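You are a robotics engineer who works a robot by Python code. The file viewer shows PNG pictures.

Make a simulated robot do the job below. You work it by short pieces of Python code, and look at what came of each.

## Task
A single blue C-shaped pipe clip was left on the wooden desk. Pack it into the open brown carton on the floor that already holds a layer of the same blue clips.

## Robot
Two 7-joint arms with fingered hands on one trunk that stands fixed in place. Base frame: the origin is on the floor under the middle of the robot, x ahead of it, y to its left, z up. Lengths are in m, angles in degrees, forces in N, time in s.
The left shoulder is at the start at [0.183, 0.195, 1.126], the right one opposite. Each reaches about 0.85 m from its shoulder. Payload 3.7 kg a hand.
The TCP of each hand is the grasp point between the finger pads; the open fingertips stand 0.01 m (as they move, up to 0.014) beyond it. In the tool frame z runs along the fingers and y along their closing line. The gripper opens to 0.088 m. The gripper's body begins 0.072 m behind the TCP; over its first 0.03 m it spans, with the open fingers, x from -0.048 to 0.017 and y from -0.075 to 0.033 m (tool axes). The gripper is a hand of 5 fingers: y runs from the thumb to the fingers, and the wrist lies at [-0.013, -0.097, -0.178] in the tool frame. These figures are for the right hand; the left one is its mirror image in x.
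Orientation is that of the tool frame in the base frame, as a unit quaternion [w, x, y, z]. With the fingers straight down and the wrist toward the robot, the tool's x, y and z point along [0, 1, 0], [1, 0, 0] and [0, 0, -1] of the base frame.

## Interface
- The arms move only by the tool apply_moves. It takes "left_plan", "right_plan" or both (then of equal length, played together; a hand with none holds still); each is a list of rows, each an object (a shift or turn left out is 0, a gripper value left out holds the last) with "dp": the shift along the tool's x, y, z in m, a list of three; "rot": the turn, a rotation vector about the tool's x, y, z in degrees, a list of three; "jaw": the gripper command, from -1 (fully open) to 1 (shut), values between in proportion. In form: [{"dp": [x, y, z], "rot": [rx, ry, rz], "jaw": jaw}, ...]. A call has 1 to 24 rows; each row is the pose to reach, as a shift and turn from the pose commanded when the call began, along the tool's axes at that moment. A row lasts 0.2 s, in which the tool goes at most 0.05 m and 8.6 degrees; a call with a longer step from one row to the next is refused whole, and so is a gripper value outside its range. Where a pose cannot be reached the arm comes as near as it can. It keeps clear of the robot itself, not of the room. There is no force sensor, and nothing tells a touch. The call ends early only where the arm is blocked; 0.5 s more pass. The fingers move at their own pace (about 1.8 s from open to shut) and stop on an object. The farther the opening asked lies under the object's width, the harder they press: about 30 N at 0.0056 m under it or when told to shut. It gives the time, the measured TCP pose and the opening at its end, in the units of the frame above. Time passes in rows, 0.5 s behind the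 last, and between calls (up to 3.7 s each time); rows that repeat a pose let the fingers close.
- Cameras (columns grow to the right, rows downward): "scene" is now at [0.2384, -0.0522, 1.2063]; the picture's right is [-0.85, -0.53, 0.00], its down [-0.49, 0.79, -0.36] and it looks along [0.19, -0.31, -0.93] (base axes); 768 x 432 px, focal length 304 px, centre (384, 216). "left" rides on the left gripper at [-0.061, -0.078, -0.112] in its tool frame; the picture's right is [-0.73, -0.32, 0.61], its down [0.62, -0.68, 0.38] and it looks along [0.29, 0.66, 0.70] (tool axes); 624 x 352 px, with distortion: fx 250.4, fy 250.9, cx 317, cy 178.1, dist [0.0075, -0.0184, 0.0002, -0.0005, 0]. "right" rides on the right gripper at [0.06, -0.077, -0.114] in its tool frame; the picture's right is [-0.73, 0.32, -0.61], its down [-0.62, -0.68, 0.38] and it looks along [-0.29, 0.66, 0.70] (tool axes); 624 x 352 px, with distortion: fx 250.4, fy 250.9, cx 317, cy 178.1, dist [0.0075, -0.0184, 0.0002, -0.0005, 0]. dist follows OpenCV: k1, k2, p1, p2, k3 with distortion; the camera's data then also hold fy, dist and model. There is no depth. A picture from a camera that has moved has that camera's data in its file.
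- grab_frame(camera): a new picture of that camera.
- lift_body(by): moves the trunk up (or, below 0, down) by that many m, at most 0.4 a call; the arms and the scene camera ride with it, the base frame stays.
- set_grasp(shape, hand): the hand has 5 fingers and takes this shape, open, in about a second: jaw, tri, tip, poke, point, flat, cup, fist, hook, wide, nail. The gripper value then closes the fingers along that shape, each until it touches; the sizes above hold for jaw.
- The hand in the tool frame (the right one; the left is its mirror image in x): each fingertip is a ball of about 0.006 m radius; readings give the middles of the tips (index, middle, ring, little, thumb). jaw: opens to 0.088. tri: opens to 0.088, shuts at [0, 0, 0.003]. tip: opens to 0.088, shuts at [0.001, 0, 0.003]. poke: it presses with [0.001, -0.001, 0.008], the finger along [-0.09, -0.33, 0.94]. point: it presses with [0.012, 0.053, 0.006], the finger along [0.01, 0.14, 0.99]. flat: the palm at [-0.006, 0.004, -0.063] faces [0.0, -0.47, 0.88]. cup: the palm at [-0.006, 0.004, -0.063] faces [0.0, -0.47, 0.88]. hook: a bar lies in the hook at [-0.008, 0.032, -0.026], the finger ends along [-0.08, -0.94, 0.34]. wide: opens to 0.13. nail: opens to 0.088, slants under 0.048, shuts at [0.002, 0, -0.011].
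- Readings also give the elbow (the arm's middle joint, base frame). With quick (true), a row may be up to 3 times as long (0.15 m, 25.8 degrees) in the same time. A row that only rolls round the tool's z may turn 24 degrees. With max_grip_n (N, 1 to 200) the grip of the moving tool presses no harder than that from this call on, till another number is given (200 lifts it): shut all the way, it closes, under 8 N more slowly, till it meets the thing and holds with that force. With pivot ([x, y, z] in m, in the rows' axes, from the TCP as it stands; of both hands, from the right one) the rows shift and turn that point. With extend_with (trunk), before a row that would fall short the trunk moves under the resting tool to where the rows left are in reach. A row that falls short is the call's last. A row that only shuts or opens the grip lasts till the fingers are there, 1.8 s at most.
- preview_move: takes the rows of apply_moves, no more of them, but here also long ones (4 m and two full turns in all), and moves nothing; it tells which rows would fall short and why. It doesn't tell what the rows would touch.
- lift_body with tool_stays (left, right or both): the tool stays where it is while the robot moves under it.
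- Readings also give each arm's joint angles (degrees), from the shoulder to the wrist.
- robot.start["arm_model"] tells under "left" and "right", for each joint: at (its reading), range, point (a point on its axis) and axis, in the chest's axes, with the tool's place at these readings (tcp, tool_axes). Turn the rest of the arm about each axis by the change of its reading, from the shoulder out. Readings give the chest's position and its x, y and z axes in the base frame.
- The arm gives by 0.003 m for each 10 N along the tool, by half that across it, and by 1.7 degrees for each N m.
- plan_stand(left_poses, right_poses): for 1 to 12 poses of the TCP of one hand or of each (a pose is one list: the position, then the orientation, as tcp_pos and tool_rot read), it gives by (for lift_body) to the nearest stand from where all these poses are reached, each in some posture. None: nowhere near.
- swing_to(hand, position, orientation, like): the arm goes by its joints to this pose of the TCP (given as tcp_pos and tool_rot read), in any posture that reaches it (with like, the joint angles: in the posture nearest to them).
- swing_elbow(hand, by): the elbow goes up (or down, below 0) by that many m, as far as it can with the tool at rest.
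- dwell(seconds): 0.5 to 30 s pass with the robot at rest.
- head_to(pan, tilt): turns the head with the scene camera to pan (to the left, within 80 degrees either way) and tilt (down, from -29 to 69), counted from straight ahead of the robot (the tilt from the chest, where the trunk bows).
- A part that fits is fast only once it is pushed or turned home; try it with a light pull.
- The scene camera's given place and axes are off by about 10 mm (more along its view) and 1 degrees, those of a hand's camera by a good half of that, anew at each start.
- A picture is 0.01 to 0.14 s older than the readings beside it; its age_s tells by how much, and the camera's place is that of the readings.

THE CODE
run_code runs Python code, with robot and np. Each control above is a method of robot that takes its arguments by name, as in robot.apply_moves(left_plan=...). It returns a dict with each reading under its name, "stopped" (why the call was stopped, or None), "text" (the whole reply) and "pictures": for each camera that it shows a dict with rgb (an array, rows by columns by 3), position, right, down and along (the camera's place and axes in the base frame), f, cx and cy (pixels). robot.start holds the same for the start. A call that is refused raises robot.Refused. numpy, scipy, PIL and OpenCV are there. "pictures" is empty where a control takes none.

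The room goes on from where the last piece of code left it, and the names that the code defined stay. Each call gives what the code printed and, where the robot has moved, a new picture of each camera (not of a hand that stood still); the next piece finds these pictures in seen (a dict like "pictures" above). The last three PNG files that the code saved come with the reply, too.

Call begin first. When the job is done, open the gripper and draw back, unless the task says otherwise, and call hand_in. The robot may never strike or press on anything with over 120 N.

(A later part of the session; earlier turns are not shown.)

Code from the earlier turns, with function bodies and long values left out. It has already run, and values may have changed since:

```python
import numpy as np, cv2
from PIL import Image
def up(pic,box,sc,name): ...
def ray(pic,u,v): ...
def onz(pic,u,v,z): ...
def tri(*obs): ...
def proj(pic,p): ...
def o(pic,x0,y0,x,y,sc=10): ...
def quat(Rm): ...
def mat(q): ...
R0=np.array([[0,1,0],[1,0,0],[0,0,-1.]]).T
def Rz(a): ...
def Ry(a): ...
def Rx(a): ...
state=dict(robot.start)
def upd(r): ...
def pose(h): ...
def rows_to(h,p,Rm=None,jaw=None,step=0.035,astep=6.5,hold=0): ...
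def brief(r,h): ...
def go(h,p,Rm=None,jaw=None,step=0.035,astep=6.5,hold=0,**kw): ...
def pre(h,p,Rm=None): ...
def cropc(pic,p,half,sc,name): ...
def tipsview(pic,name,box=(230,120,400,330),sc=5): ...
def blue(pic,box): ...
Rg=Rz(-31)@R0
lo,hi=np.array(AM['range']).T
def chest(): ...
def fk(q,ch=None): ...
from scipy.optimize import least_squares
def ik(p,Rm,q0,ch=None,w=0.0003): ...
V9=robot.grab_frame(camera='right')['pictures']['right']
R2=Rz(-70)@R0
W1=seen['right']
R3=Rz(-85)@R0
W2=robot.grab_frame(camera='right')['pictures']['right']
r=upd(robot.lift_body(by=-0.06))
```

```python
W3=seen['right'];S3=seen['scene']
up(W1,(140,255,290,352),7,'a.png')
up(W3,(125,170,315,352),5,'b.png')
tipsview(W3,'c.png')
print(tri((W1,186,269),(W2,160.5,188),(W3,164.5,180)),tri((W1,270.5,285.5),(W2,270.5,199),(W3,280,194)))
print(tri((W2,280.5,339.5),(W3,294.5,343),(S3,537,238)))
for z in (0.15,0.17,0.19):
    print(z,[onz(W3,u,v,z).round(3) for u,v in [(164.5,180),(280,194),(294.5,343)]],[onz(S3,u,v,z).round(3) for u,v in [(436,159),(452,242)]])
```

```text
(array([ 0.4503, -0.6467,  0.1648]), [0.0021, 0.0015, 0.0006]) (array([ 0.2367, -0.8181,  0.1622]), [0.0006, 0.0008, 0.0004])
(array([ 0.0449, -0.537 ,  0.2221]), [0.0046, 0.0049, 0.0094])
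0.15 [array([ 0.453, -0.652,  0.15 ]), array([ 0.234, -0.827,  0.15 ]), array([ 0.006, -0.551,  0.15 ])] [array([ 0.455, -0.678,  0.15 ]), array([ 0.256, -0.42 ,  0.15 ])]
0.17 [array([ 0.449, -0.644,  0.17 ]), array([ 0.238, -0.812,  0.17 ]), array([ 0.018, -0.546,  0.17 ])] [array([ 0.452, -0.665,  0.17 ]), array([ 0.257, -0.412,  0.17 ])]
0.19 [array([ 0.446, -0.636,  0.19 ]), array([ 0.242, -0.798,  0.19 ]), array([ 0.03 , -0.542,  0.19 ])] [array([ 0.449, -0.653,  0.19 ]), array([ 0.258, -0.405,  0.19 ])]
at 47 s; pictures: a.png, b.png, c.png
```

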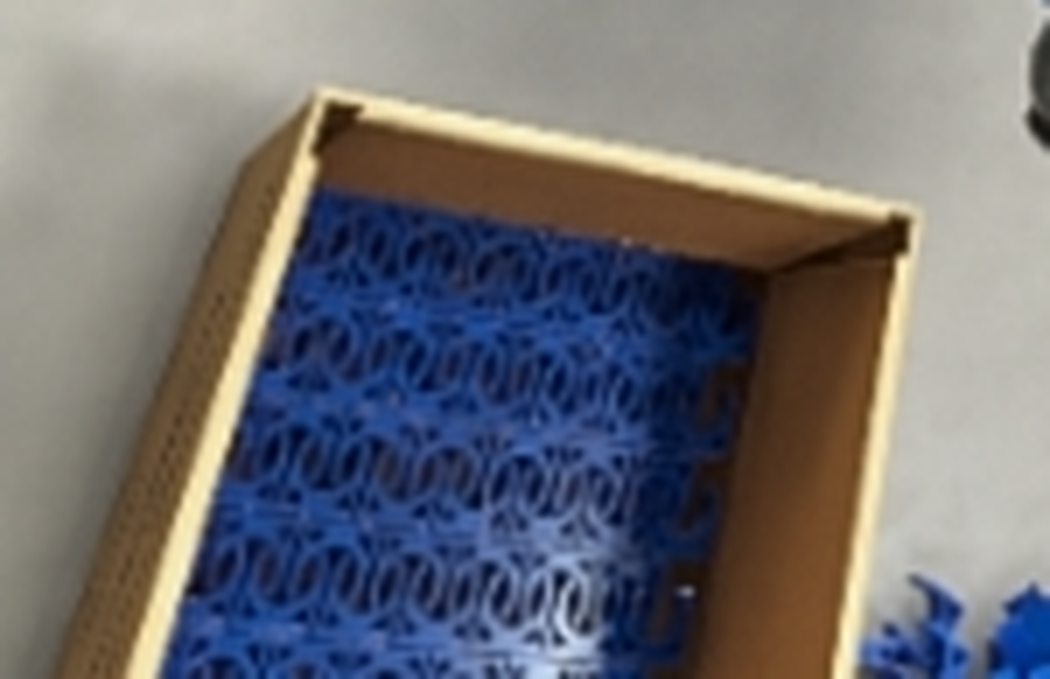

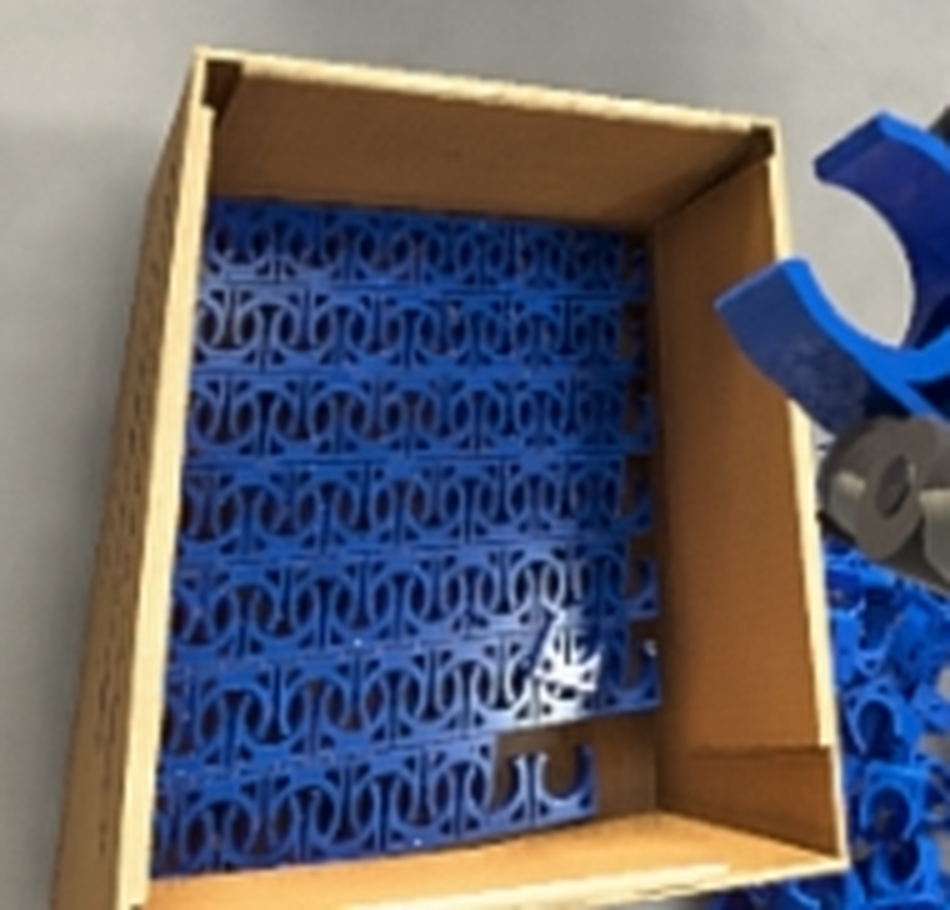

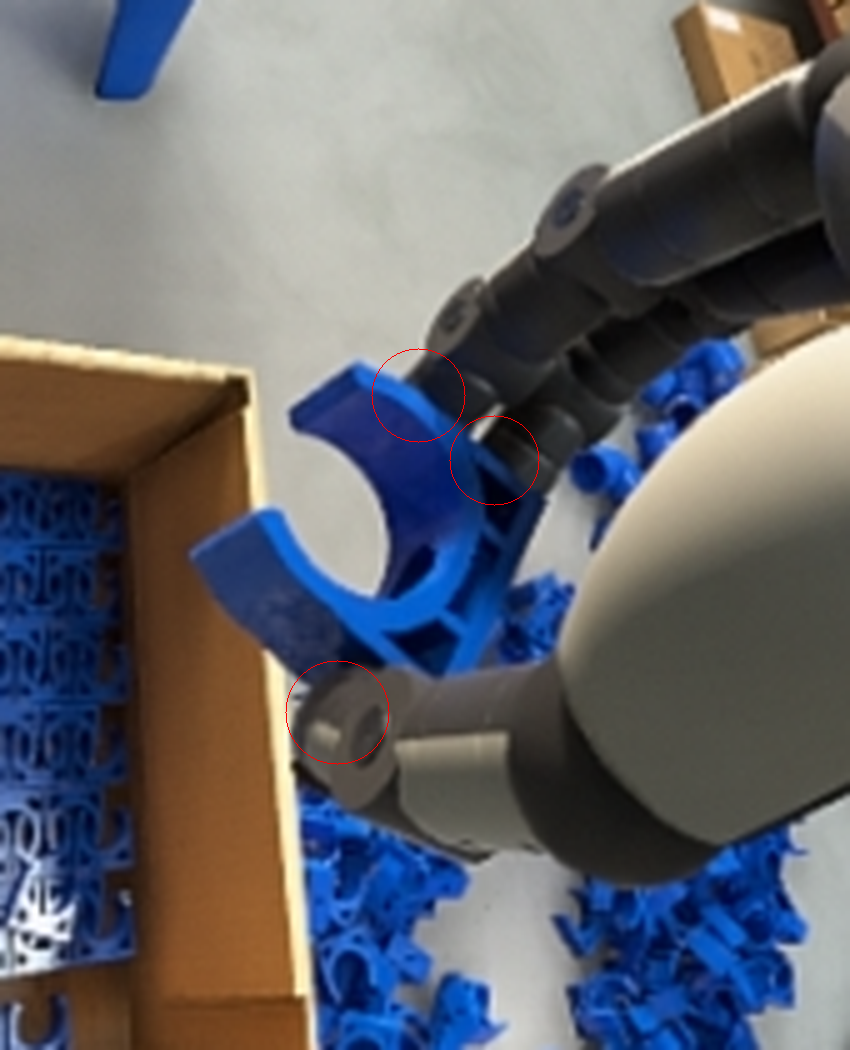

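```python
RL=Ry(-30)@R0
pre('left',[0.68,0.22,1.06],RL)
r=go('left',[0.68,0.22,1.06],RL)
# model: lowest reach for a guessed lowest chest pose
def chestpose(x,z,pitch): return np.array([x,0,z]),Ry(pitch)
ch=chestpose(0.265,0.987,52)
def lowest(xy,q0,ch,wq=0.00005):
    def f(q):
        a,b,_=fk(q,ch); return np.r_[(a[:2]-xy)*20,a[2]*2,wq*(q-q0)]
    s=least_squares(f,np.clip(q0,lo+4,hi-4),bounds=(lo+3,hi-3)); a,b,J=fk(s.x,ch); return s.x,a,b,J
for xy in [(0.235,-0.46),(0.235,-0.50),(0.235,-0.55),(0.235,-0.6)]:
    q,a,b,J=lowest(np.array(xy),np.array([40,30,-77,20,5,0,120.]),ch); print(xy,a.round(3),q.round(),b.T.round(2).tolist())
```

```text
every row is in reach
left fingertips at the last pose, as now bent (base frame): [[0.726, 0.216, 1.079], [0.727, 0.23, 1.079], [0.726, 0.244, 1.082], [0.716, 0.257, 1.094], [0.639, 0.221, 1.031]]
t 48.1 stopped None left [0.6821, 0.2203, 1.0563] [0.181, 0.684, 0.683, 0.181] w 0.0878 q [112.7, 65.5, -49.7, 135.4, 43.8, -82.5, 61.3] elbow [0.3897, 0.4906, 1.0385]
(0.235, -0.46) [ 0.235 -0.459  0.169] [ 47.  23. -68.  11. -23. -14. 143.] [[0.77, 0.57, -0.29], [0.51, -0.82, -0.26], [-0.39, 0.05, -0.92]]
(0.235, -0.5) [ 0.235 -0.499  0.183] [ 47.  26. -66.  11. -23. -14. 143.] [[0.78, 0.54, -0.32], [0.49, -0.84, -0.21], [-0.38, 0.01, -0.92]]
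(0.235, -0.55) [ 0.235 -0.549  0.204] [ 47.  30. -68.  11. -18. -14. 146.] [[0.83, 0.45, -0.32], [0.43, -0.89, -0.14], [-0.35, -0.02, -0.94]]
(0.235, -0.6) [ 0.235 -0.599  0.229] [ 46.  33. -67.  11. -31. -13. 138.] [[0.62, 0.64, -0.46], [0.64, -0.75, -0.18], [-0.45, -0.18, -0.87]]
at 48 s; pictures: scene, left
```

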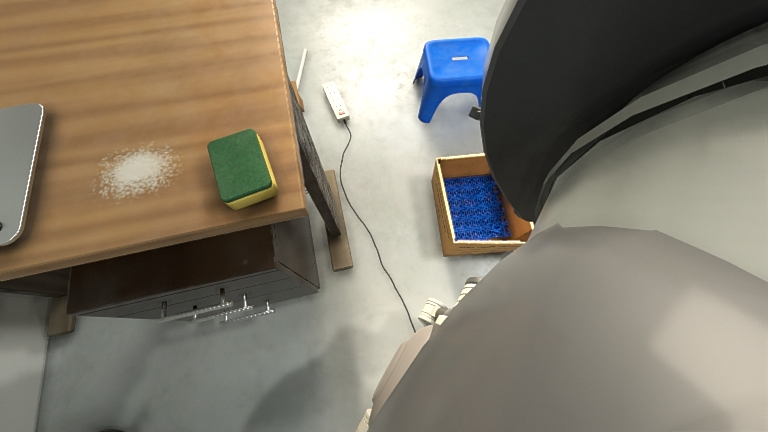

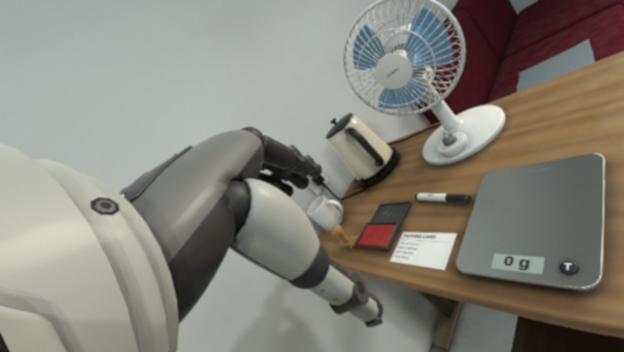

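```python
R4=Rz(-60)@R0
pre('right',[0.25,-0.52,0.46],R4)
r=go('right',[0.25,-0.52,0.46],R4,step=0.02,astep=4)
r=upd(robot.lift_body(by=-0.05)); brief(r,'right'); brief(r,'left'); print(r['chest position'],r['chest axes'],r['trunk travel left (down, up)'])
if r['stopped'] is None:
    r=upd(robot.lift_body(by=-0.04)); brief(r,'right'); brief(r,'left'); print(r['chest position'],r['chest axes'],r['trunk travel left (down, up)'])
```

```text
every row is in reach
right fingertips at the last pose, as now bent (base frame): [[0.264, -0.529, 0.455], [0.252, -0.536, 0.456], [0.229, -0.525, 0.515], [0.22, -0.53, 0.519], [0.238, -0.498, 0.457]]
t 50.1 stopped None right [0.2495, -0.5194, 0.4609] [-0.001, 0.966, 0.257, 0.0] w 0.0247 q [26.6, 73.5, -82.2, 91.4, -27.8, -54.3, 173.0] elbow [0.21, -0.5033, 0.942]
t 51.3 stopped None right [0.2462, -0.5187, 0.4094] [-0.002, 0.966, 0.257, -0.002] w 0.0247 q [-9.2, 60.4, -23.3, 90.6, -36.2, -43.7, 154.3] elbow [0.1298, -0.4778, 0.8889]
t 51.3 stopped None left [0.6801, 0.2206, 1.007] [0.182, 0.684, 0.683, 0.179] w 0.0878 q [100.3, 52.8, -19.8, 141.3, 41.2, -98.8, 49.5] elbow [0.4479, 0.4539, 0.9064]
[0.2503, -0.0008, 1.023] [[0.6781, 0.0002, -0.7349], [0.0, 1.0, 0.0002], [0.7349, -0.0001, 0.6781]] [-0.04, 0.375]
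t 52.4 stopped None right [0.2488, -0.5177, 0.3779] [-0.002, 0.966, 0.257, -0.001] w 0.0271 q [-6.0, 59.0, -22.4, 89.7, -39.0, -43.1, 155.8] elbow [0.1378, -0.475, 0.8576]
t 52.4 stopped None left [0.6829, 0.2214, 0.9762] [0.182, 0.684, 0.683, 0.18] w 0.0878 q [104.2, 53.1, -17.6, 143.7, 42.5, -100.8, 50.1] elbow [0.4604, 0.4561, 0.8726]
[0.2671, -0.0003, 0.9924] [[0.6146, 0.0, -0.7889], [0.0, 1.0, 0.0], [0.7889, 0.0, 0.6146]] [-0.007, 0.408]
at 52 s; pictures: scene, right, left
```

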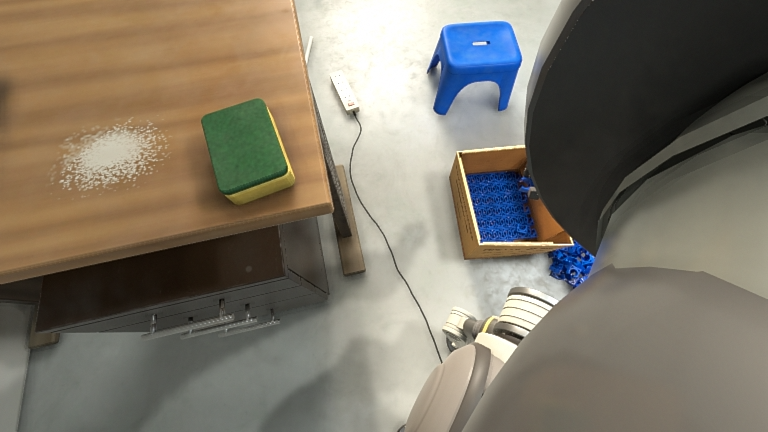

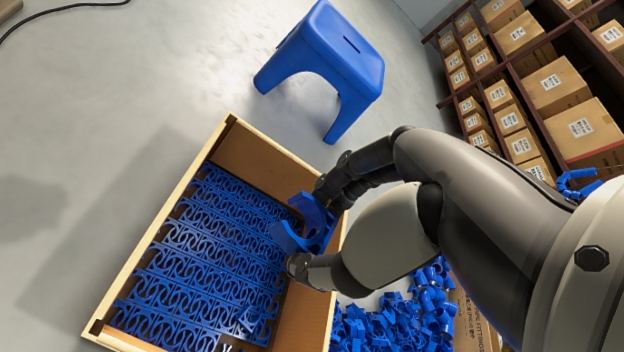

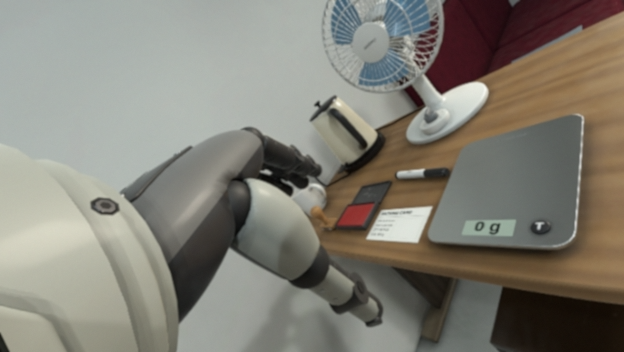

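```python
W4=seen['right']
r=upd(robot.lift_body(by=-0.007)); brief(r,'right'); print(r['chest position'],r['trunk travel left (down, up)'])
print('D',onz(W4,81,336,0.165),'A',onz(W4,229,111,0.165), tri((W4,229,111),(W1,186,269),(W3,164.5,180)))
print('loose clip',onz(W4,250,322,0.035))
ch=chest()
qn=np.array(state['right_joint angles'])
def lowest2(xy,q0,ch,wt):
    def f(q):
        a,b,_=fk(q,ch); return np.r_[(a[:2]-xy)*20,a[2]*2,wt*b[:2,2],0.0002*(q-q0)]
    s=least_squares(f,np.clip(q0,lo+4,hi-4),bounds=(lo+3,hi-3)); a,b,J=fk(s.x,ch); return s.x,a,b,J
for wt in (0,0.3,1,3):
    q,a,b,J=lowest2(np.array([0.228,-0.485]),qn,ch,wt); print(wt,a.round(3),q.round(),b.T.round(2).tolist())
```

```text
t 53.2 stopped None right [0.2491, -0.5178, 0.3729] [-0.002, 0.966, 0.257, -0.001] w 0.0271 q [-5.9, 58.6, -21.7, 89.7, -39.4, -42.9, 155.8] elbow [0.1371, -0.4725, 0.8555]
[0.2686, 0.0005, 0.9894] [-0.003, 0.412]
D [ 0.25471111 -0.40231106  0.165     ] A [ 0.45516317 -0.64851615  0.165     ] (array([ 0.4499, -0.6445,  0.1719]), [0.0015, 0.0022, 0.0015])
loose clip [ 0.13354976 -0.58217861  0.035     ]
0 [ 0.228 -0.484  0.181] [ 44.  22. -25.  11. -28. -14. 141.] [[0.99, 0.03, -0.14], [0.01, -0.99, -0.15], [-0.15, 0.14, -0.98]]
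0.3 [ 0.228 -0.484  0.181] [ 44.  21. -19.  11. -26. -17. 153.] [[0.95, -0.3, -0.01], [-0.3, -0.95, -0.1], [0.02, 0.1, -0.99]]
1 [ 0.228 -0.484  0.183] [ 44.  20. -21.  11. -33. -22. 162.] [[0.95, -0.3, -0.0], [-0.3, -0.95, -0.02], [0.0, 0.02, -1.0]]
3 [ 0.228 -0.484  0.184] [ 44.  19. -18.  11. -36. -23. 163.] [[0.95, -0.3, -0.0], [-0.3, -0.95, -0.0], [0.0, 0.0, -1.0]]
at 53 s; pictures: scene, right, left
```

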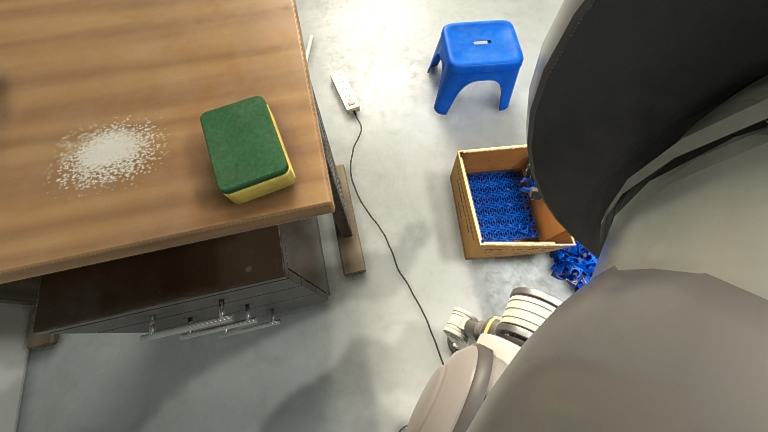

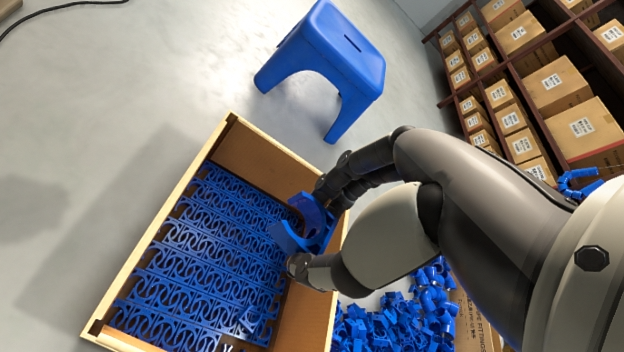

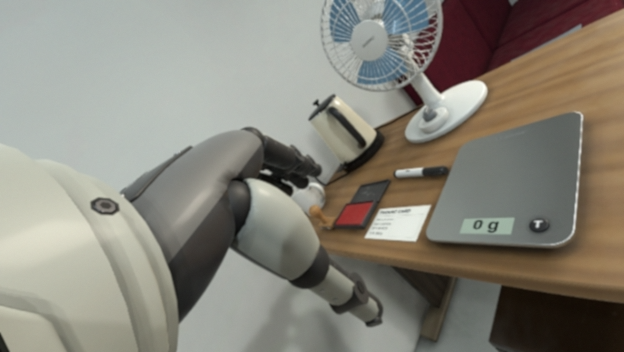

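```python
R5=Rx(3)@Rz(-88)@R0
print(R5.T.round(2))
pre('right',[0.24,-0.50,0.195],R5)
r=go('right',[0.24,-0.505,0.25],R5,step=0.015,astep=3)
print(r['chest position'])
```

```text
[[ 1.    0.03  0.  ]
 [ 0.03 -1.   -0.05]
 [ 0.    0.05 -1.  ]]
every row is in reach
right fingertips at the last pose, as now bent (base frame): [[0.249, -0.517, 0.191], [0.234, -0.518, 0.191], [0.219, -0.5, 0.25], [0.209, -0.5, 0.254], [0.241, -0.477, 0.194]]
t 55.6 stopped None right [0.2409, -0.5064, 0.2493] [-0.025, 0.999, 0.02, 0.0] w 0.0255 q [19.5, 37.8, -25.4, 58.5, -23.1, -35.3, 149.8] elbow [0.1539, -0.3874, 0.7338]
[0.269, 0.0005, 0.9889]
at 56 s; pictures: scene, right
```

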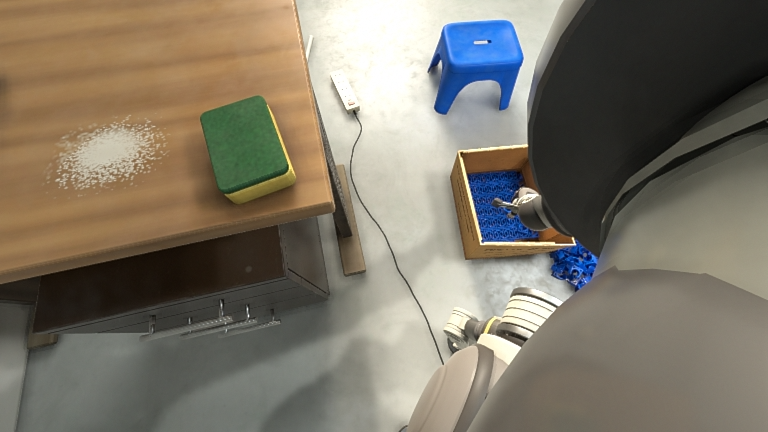

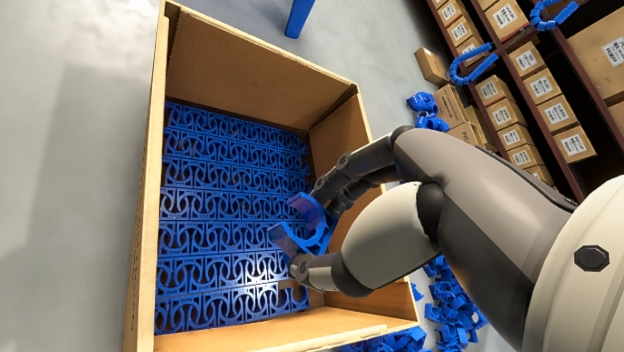

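```python
W5=robot.grab_frame(camera='right')['pictures']['right']
im=np.array(Image.fromarray(W5['rgb']).resize((1248,704),Image.LANCZOS))
for z,c in ((0.165,(255,255,0)),(0.025,(255,0,0))):
    u=proj(W5,[0.24,-0.50,z])*2; cv2.circle(im,(int(u[0]),int(u[1])),6,c,2)
Image.fromarray(im).save('a.png')
print('C',onz(W5,419,324,0.165),'B',onz(W5,357,85,0.165),'near wall',onz(W5,300,345,0.165),'left wall',onz(W5,153,300,0.165))
print('layer',tri((W5,308,133),(W3,255,216),(W1,249.5,294)))
for z in (0.19,0.185,0.18,0.17):
    print(z); pre('right',[0.24,-0.497,z],R5)
```

```text
C [ 0.02326001 -0.54869338  0.165     ] B [ 0.24235269 -0.8099993   0.165     ] near wall [ 0.16549452 -0.46471881  0.165     ] left wall [ 0.27899682 -0.4411562   0.165     ]
layer (array([ 0.2341, -0.7924,  0.0323]), [0.0035, 0.0035, 0.002])
0.19
every row is in reach
right fingertips at the last pose, as now bent (base frame): [[0.248, -0.513, 0.186], [0.233, -0.513, 0.187], [0.219, -0.496, 0.246], [0.208, -0.495, 0.25], [0.24, -0.472, 0.189]]
0.185
every row is in reach
right fingertips at the last pose, as now bent (base frame): [[0.248, -0.513, 0.181], [0.233, -0.513, 0.182], [0.219, -0.496, 0.241], [0.209, -0.495, 0.245], [0.24, -0.472, 0.184]]
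0.18
right hand would fall short: row 2 (row 2: joint 7 at its end (1 is at the shoulder); short by 0.008 m and 0.0 degrees; no clear posture reaches the last pose from here; with extend_with the robot looks for a place from which the rows are in reach)
right fingertips at the last pose, as now bent (base frame): [[0.248, -0.513, 0.176], [0.233, -0.513, 0.177], [0.219, -0.496, 0.236], [0.209, -0.495, 0.24], [0.24, -0.472, 0.179]]
0.17
right hand would fall short: row 3 (row 3: joint 7 at its end (1 is at the shoulder); short by 0.019 m and 0.0 degrees; no clear posture reaches the last pose from here; with extend_with the robot looks for a place from which the rows are in reach)
right fingertips at the last pose, as now bent (base frame): [[0.248, -0.513, 0.166], [0.233, -0.513, 0.167], [0.219, -0.496, 0.226], [0.209, -0.495, 0.23], [0.24, -0.472, 0.169]]
at 56 s; pictures: scene, a.png
```

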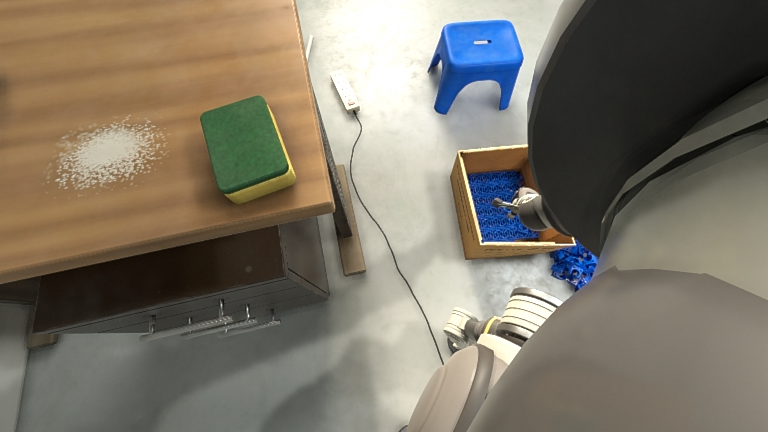

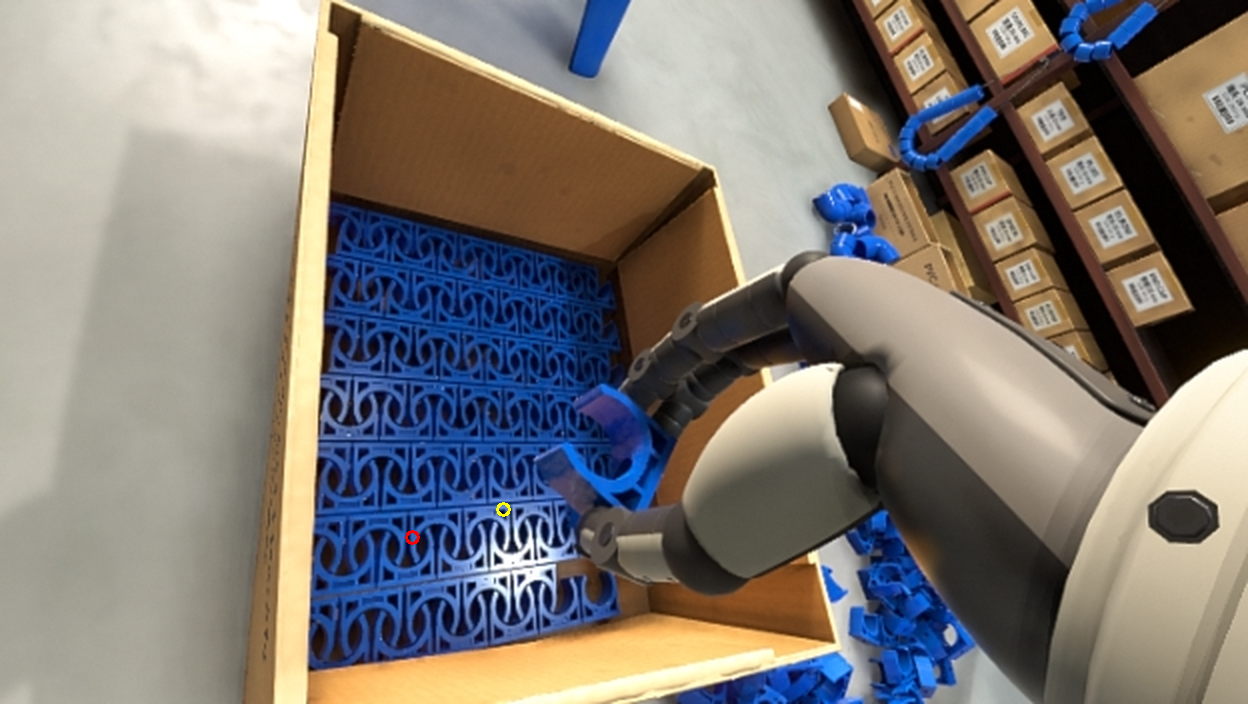

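```python
r=go('right',[0.24,-0.497,0.186],R5,step=0.006,hold=2)
r=upd(robot.dwell(seconds=1)); brief(r,'right')
W6=robot.grab_frame(camera='right')['pictures']['right']
p,_=pose('right')
im=np.array(Image.fromarray(W6['rgb']).resize((1248,704),Image.LANCZOS))
u=proj(W6,[p[0],p[1],0.03])*2; cv2.circle(im,(int(u[0]),int(u[1])),6,(255,0,0),2)
Image.fromarray(im).save('a.png')
```

```text
t 60.4 stopped None right [0.2408, -0.4966, 0.1879] [-0.026, 1.0, 0.016, 0.001] w 0.0242 q [50.1, 14.5, 117.7, 11.5, -70.0, 12.7, 42.8] elbow [0.2517, -0.308, 0.6601]
t 61.4 stopped None right [0.2404, -0.4964, 0.1878] [-0.026, 1.0, 0.016, 0.001] w 0.0243 q [50.1, 14.5, 117.7, 11.6, -70.0, 12.7, 42.9] elbow [0.2517, -0.308, 0.6601]
at 61 s; pictures: scene, right, a.png
```

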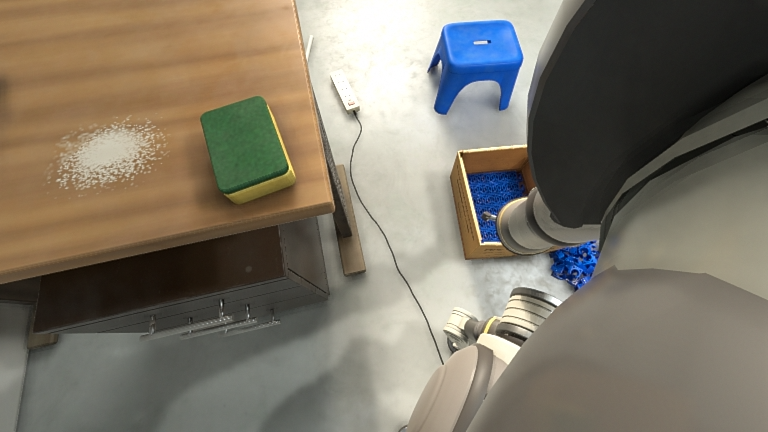

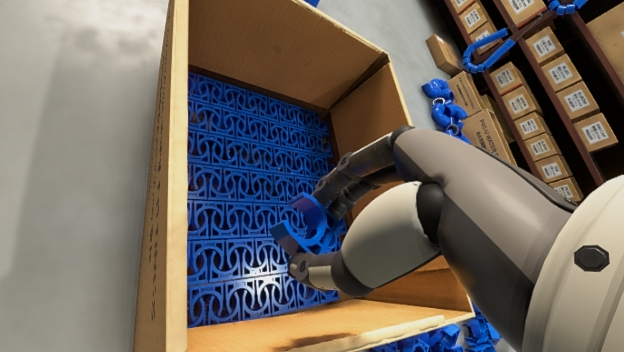

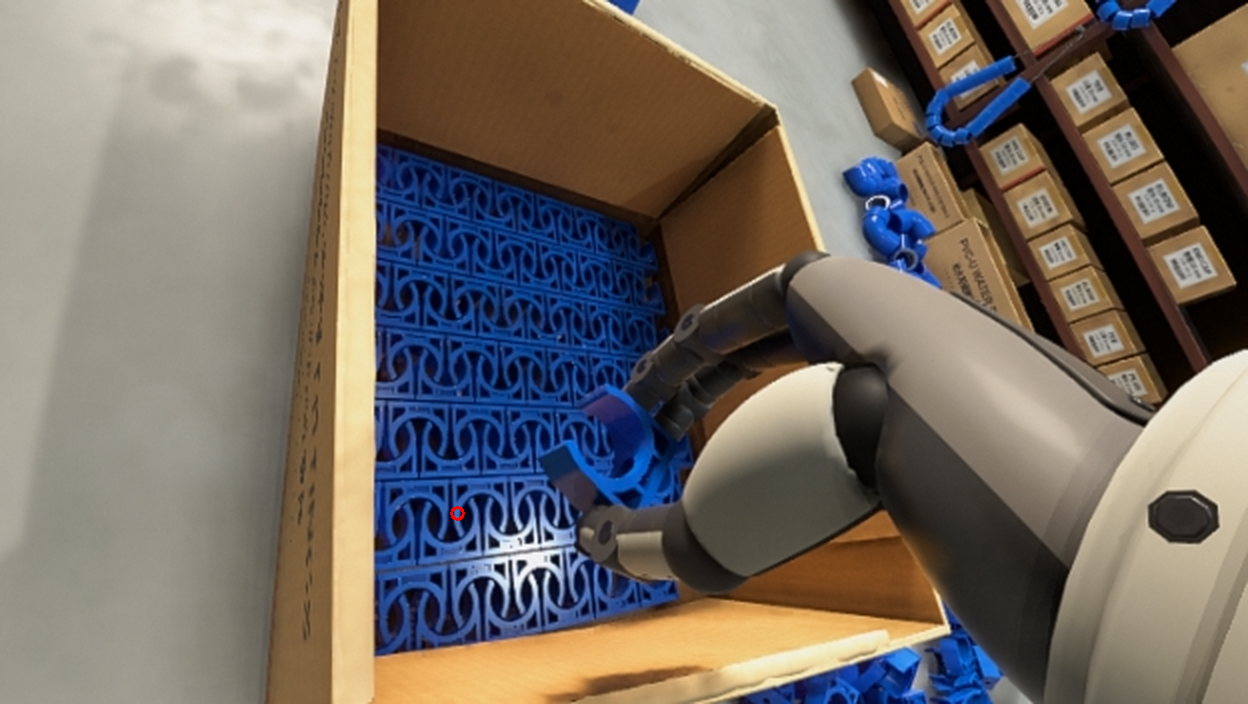

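```python
r=upd(robot.apply_moves(right_plan=[{'jaw':0.2},{'jaw':0.0},{'jaw':-0.3},{'jaw':-0.3}])); brief(r,'right')
r=upd(robot.dwell(seconds=2))
W7=robot.grab_frame(camera='right')['pictures']['right']
up(W7,(170,130,400,352),4,'a.png')
```

```text
t 64.2 stopped None right [0.2405, -0.4965, 0.1879] [-0.026, 1.0, 0.016, 0.001] w 0.0608 q [50.1, 14.5, 117.7, 11.6, -70.0, 12.7, 42.9] elbow [0.2517, -0.308, 0.6601]
at 66 s; pictures: scene, right, a.png
```

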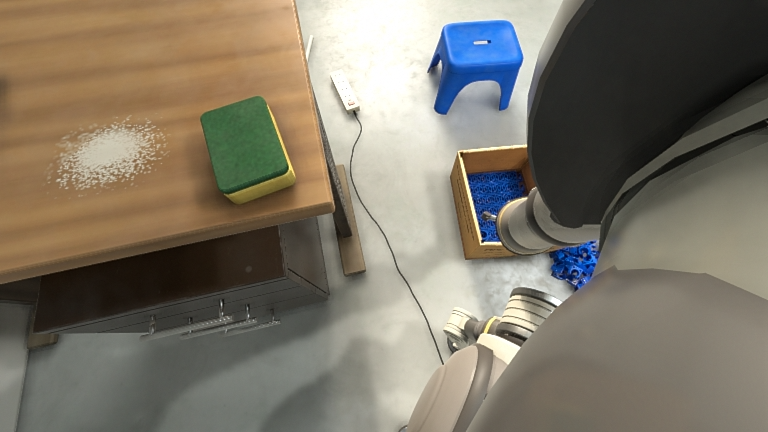

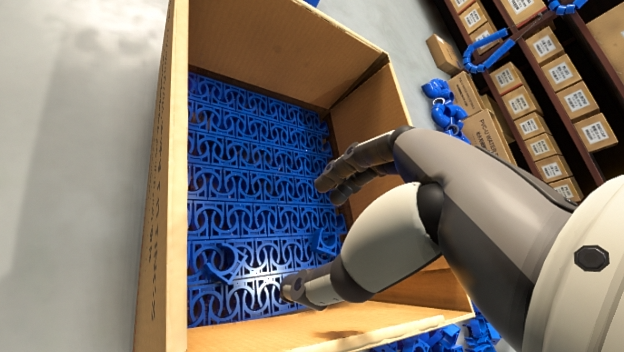

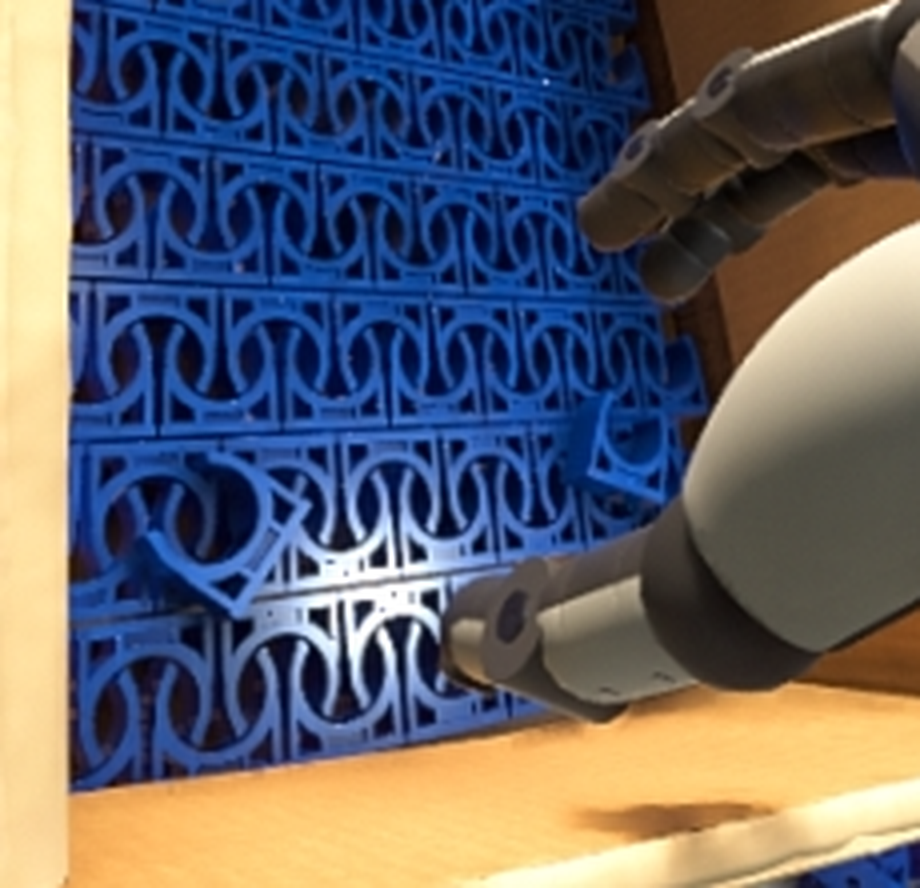

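```python
r=upd(robot.lift_body(by=0.14)); brief(r,'right'); brief(r,'left')
p,Rm=pose('right')
r=go('right',p+np.array([0.02,0.0,0.08]),Rm,jaw=-1,step=0.015,hold=2)
r=upd(robot.dwell(seconds=1))
W8=robot.grab_frame(camera='right')['pictures']['right']
pc=onz(W7,170+235/4,130+530/4,0.04); print(pc)
cropc(W8,pc,70,6,'a.png')
for n,w in (('start',W3),('end',W8)):
    print(n,[proj(w,q).round() for q in ([0.45,-0.646,0.167],[0.238,-0.813,0.165],[0.255,-0.402,0.165])])
```

```text
t 68.5 stopped None right [0.3093, -0.4951, 0.3383] [-0.025, 0.997, 0.016, 0.065] w 0.0608 q [37.8, 14.4, 110.1, 11.2, -37.0, 9.6, 15.1] elbow [0.233, -0.3068, 0.8064]
t 68.5 stopped None left [0.6866, 0.2197, 1.1078] [0.18, 0.685, 0.683, 0.181] w 0.0878 q [80.7, 42.8, -21.4, 126.9, 31.9, -93.2, 38.4] elbow [0.4072, 0.4128, 0.9894]
t 70.5 stopped None right [0.3291, -0.4947, 0.4191] [-0.025, 0.997, 0.017, 0.065] w 0.0857 q [18.7, -2.2, 51.4, 65.3, -21.0, -28.0, 57.0] elbow [0.1538, -0.2065, 0.7909]
[ 0.23905865 -0.48944711  0.04      ]
a.png (np.int64(180), np.int64(247), np.int64(320), np.int64(387))
start [array([165., 180.]), array([279., 194.]), array([147., 359.])]
end [array([217., 155.]), array([346., 167.]), array([229., 385.])]
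at 72 s; pictures: scene, right, left, a.png
```

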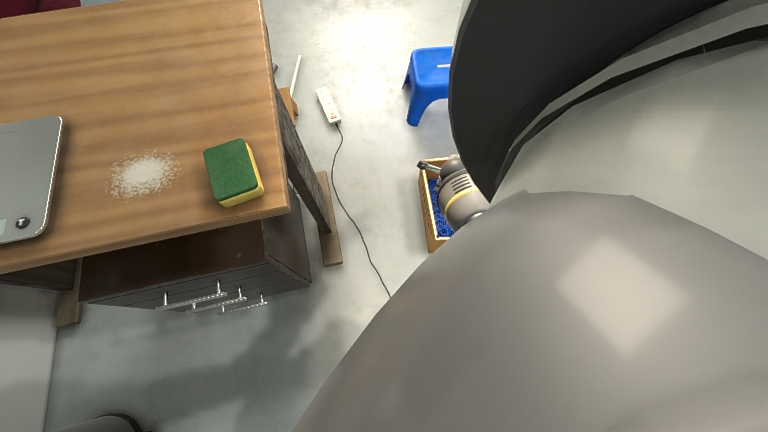

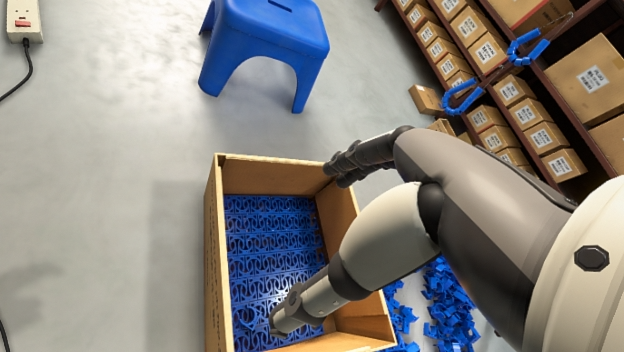

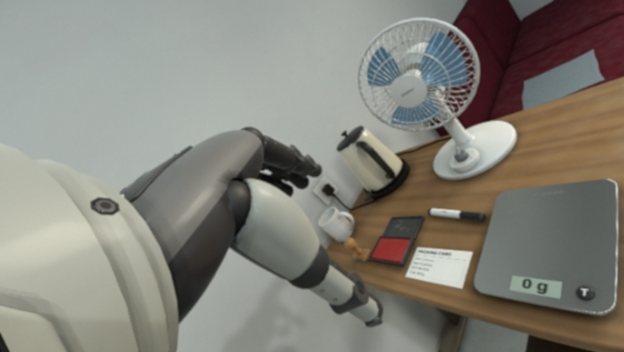

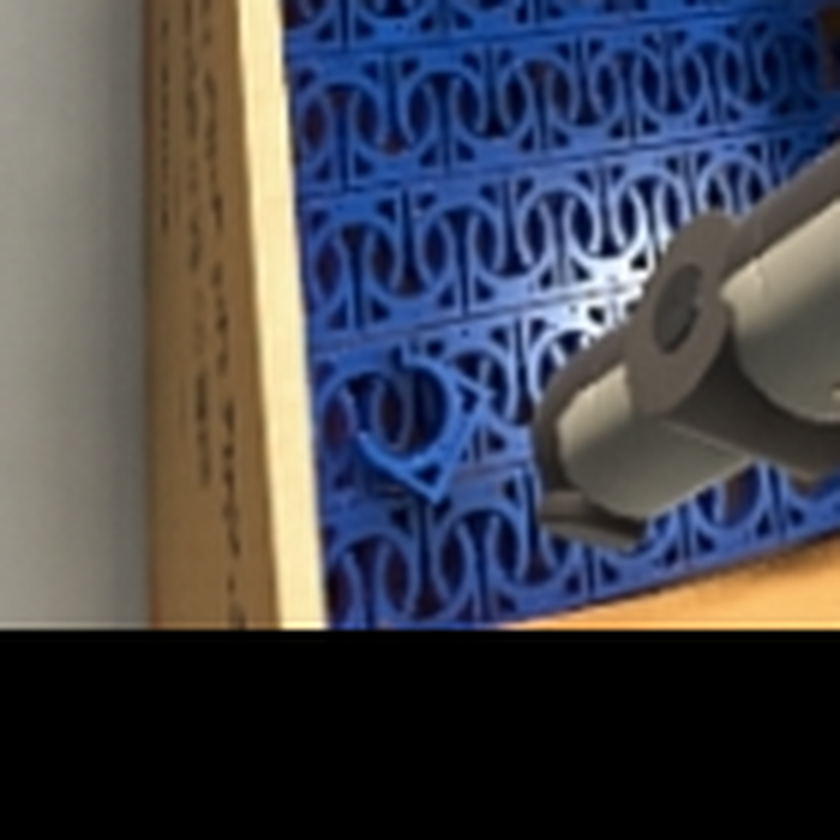

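Request:
hand_in()

```text
Handed in.
```

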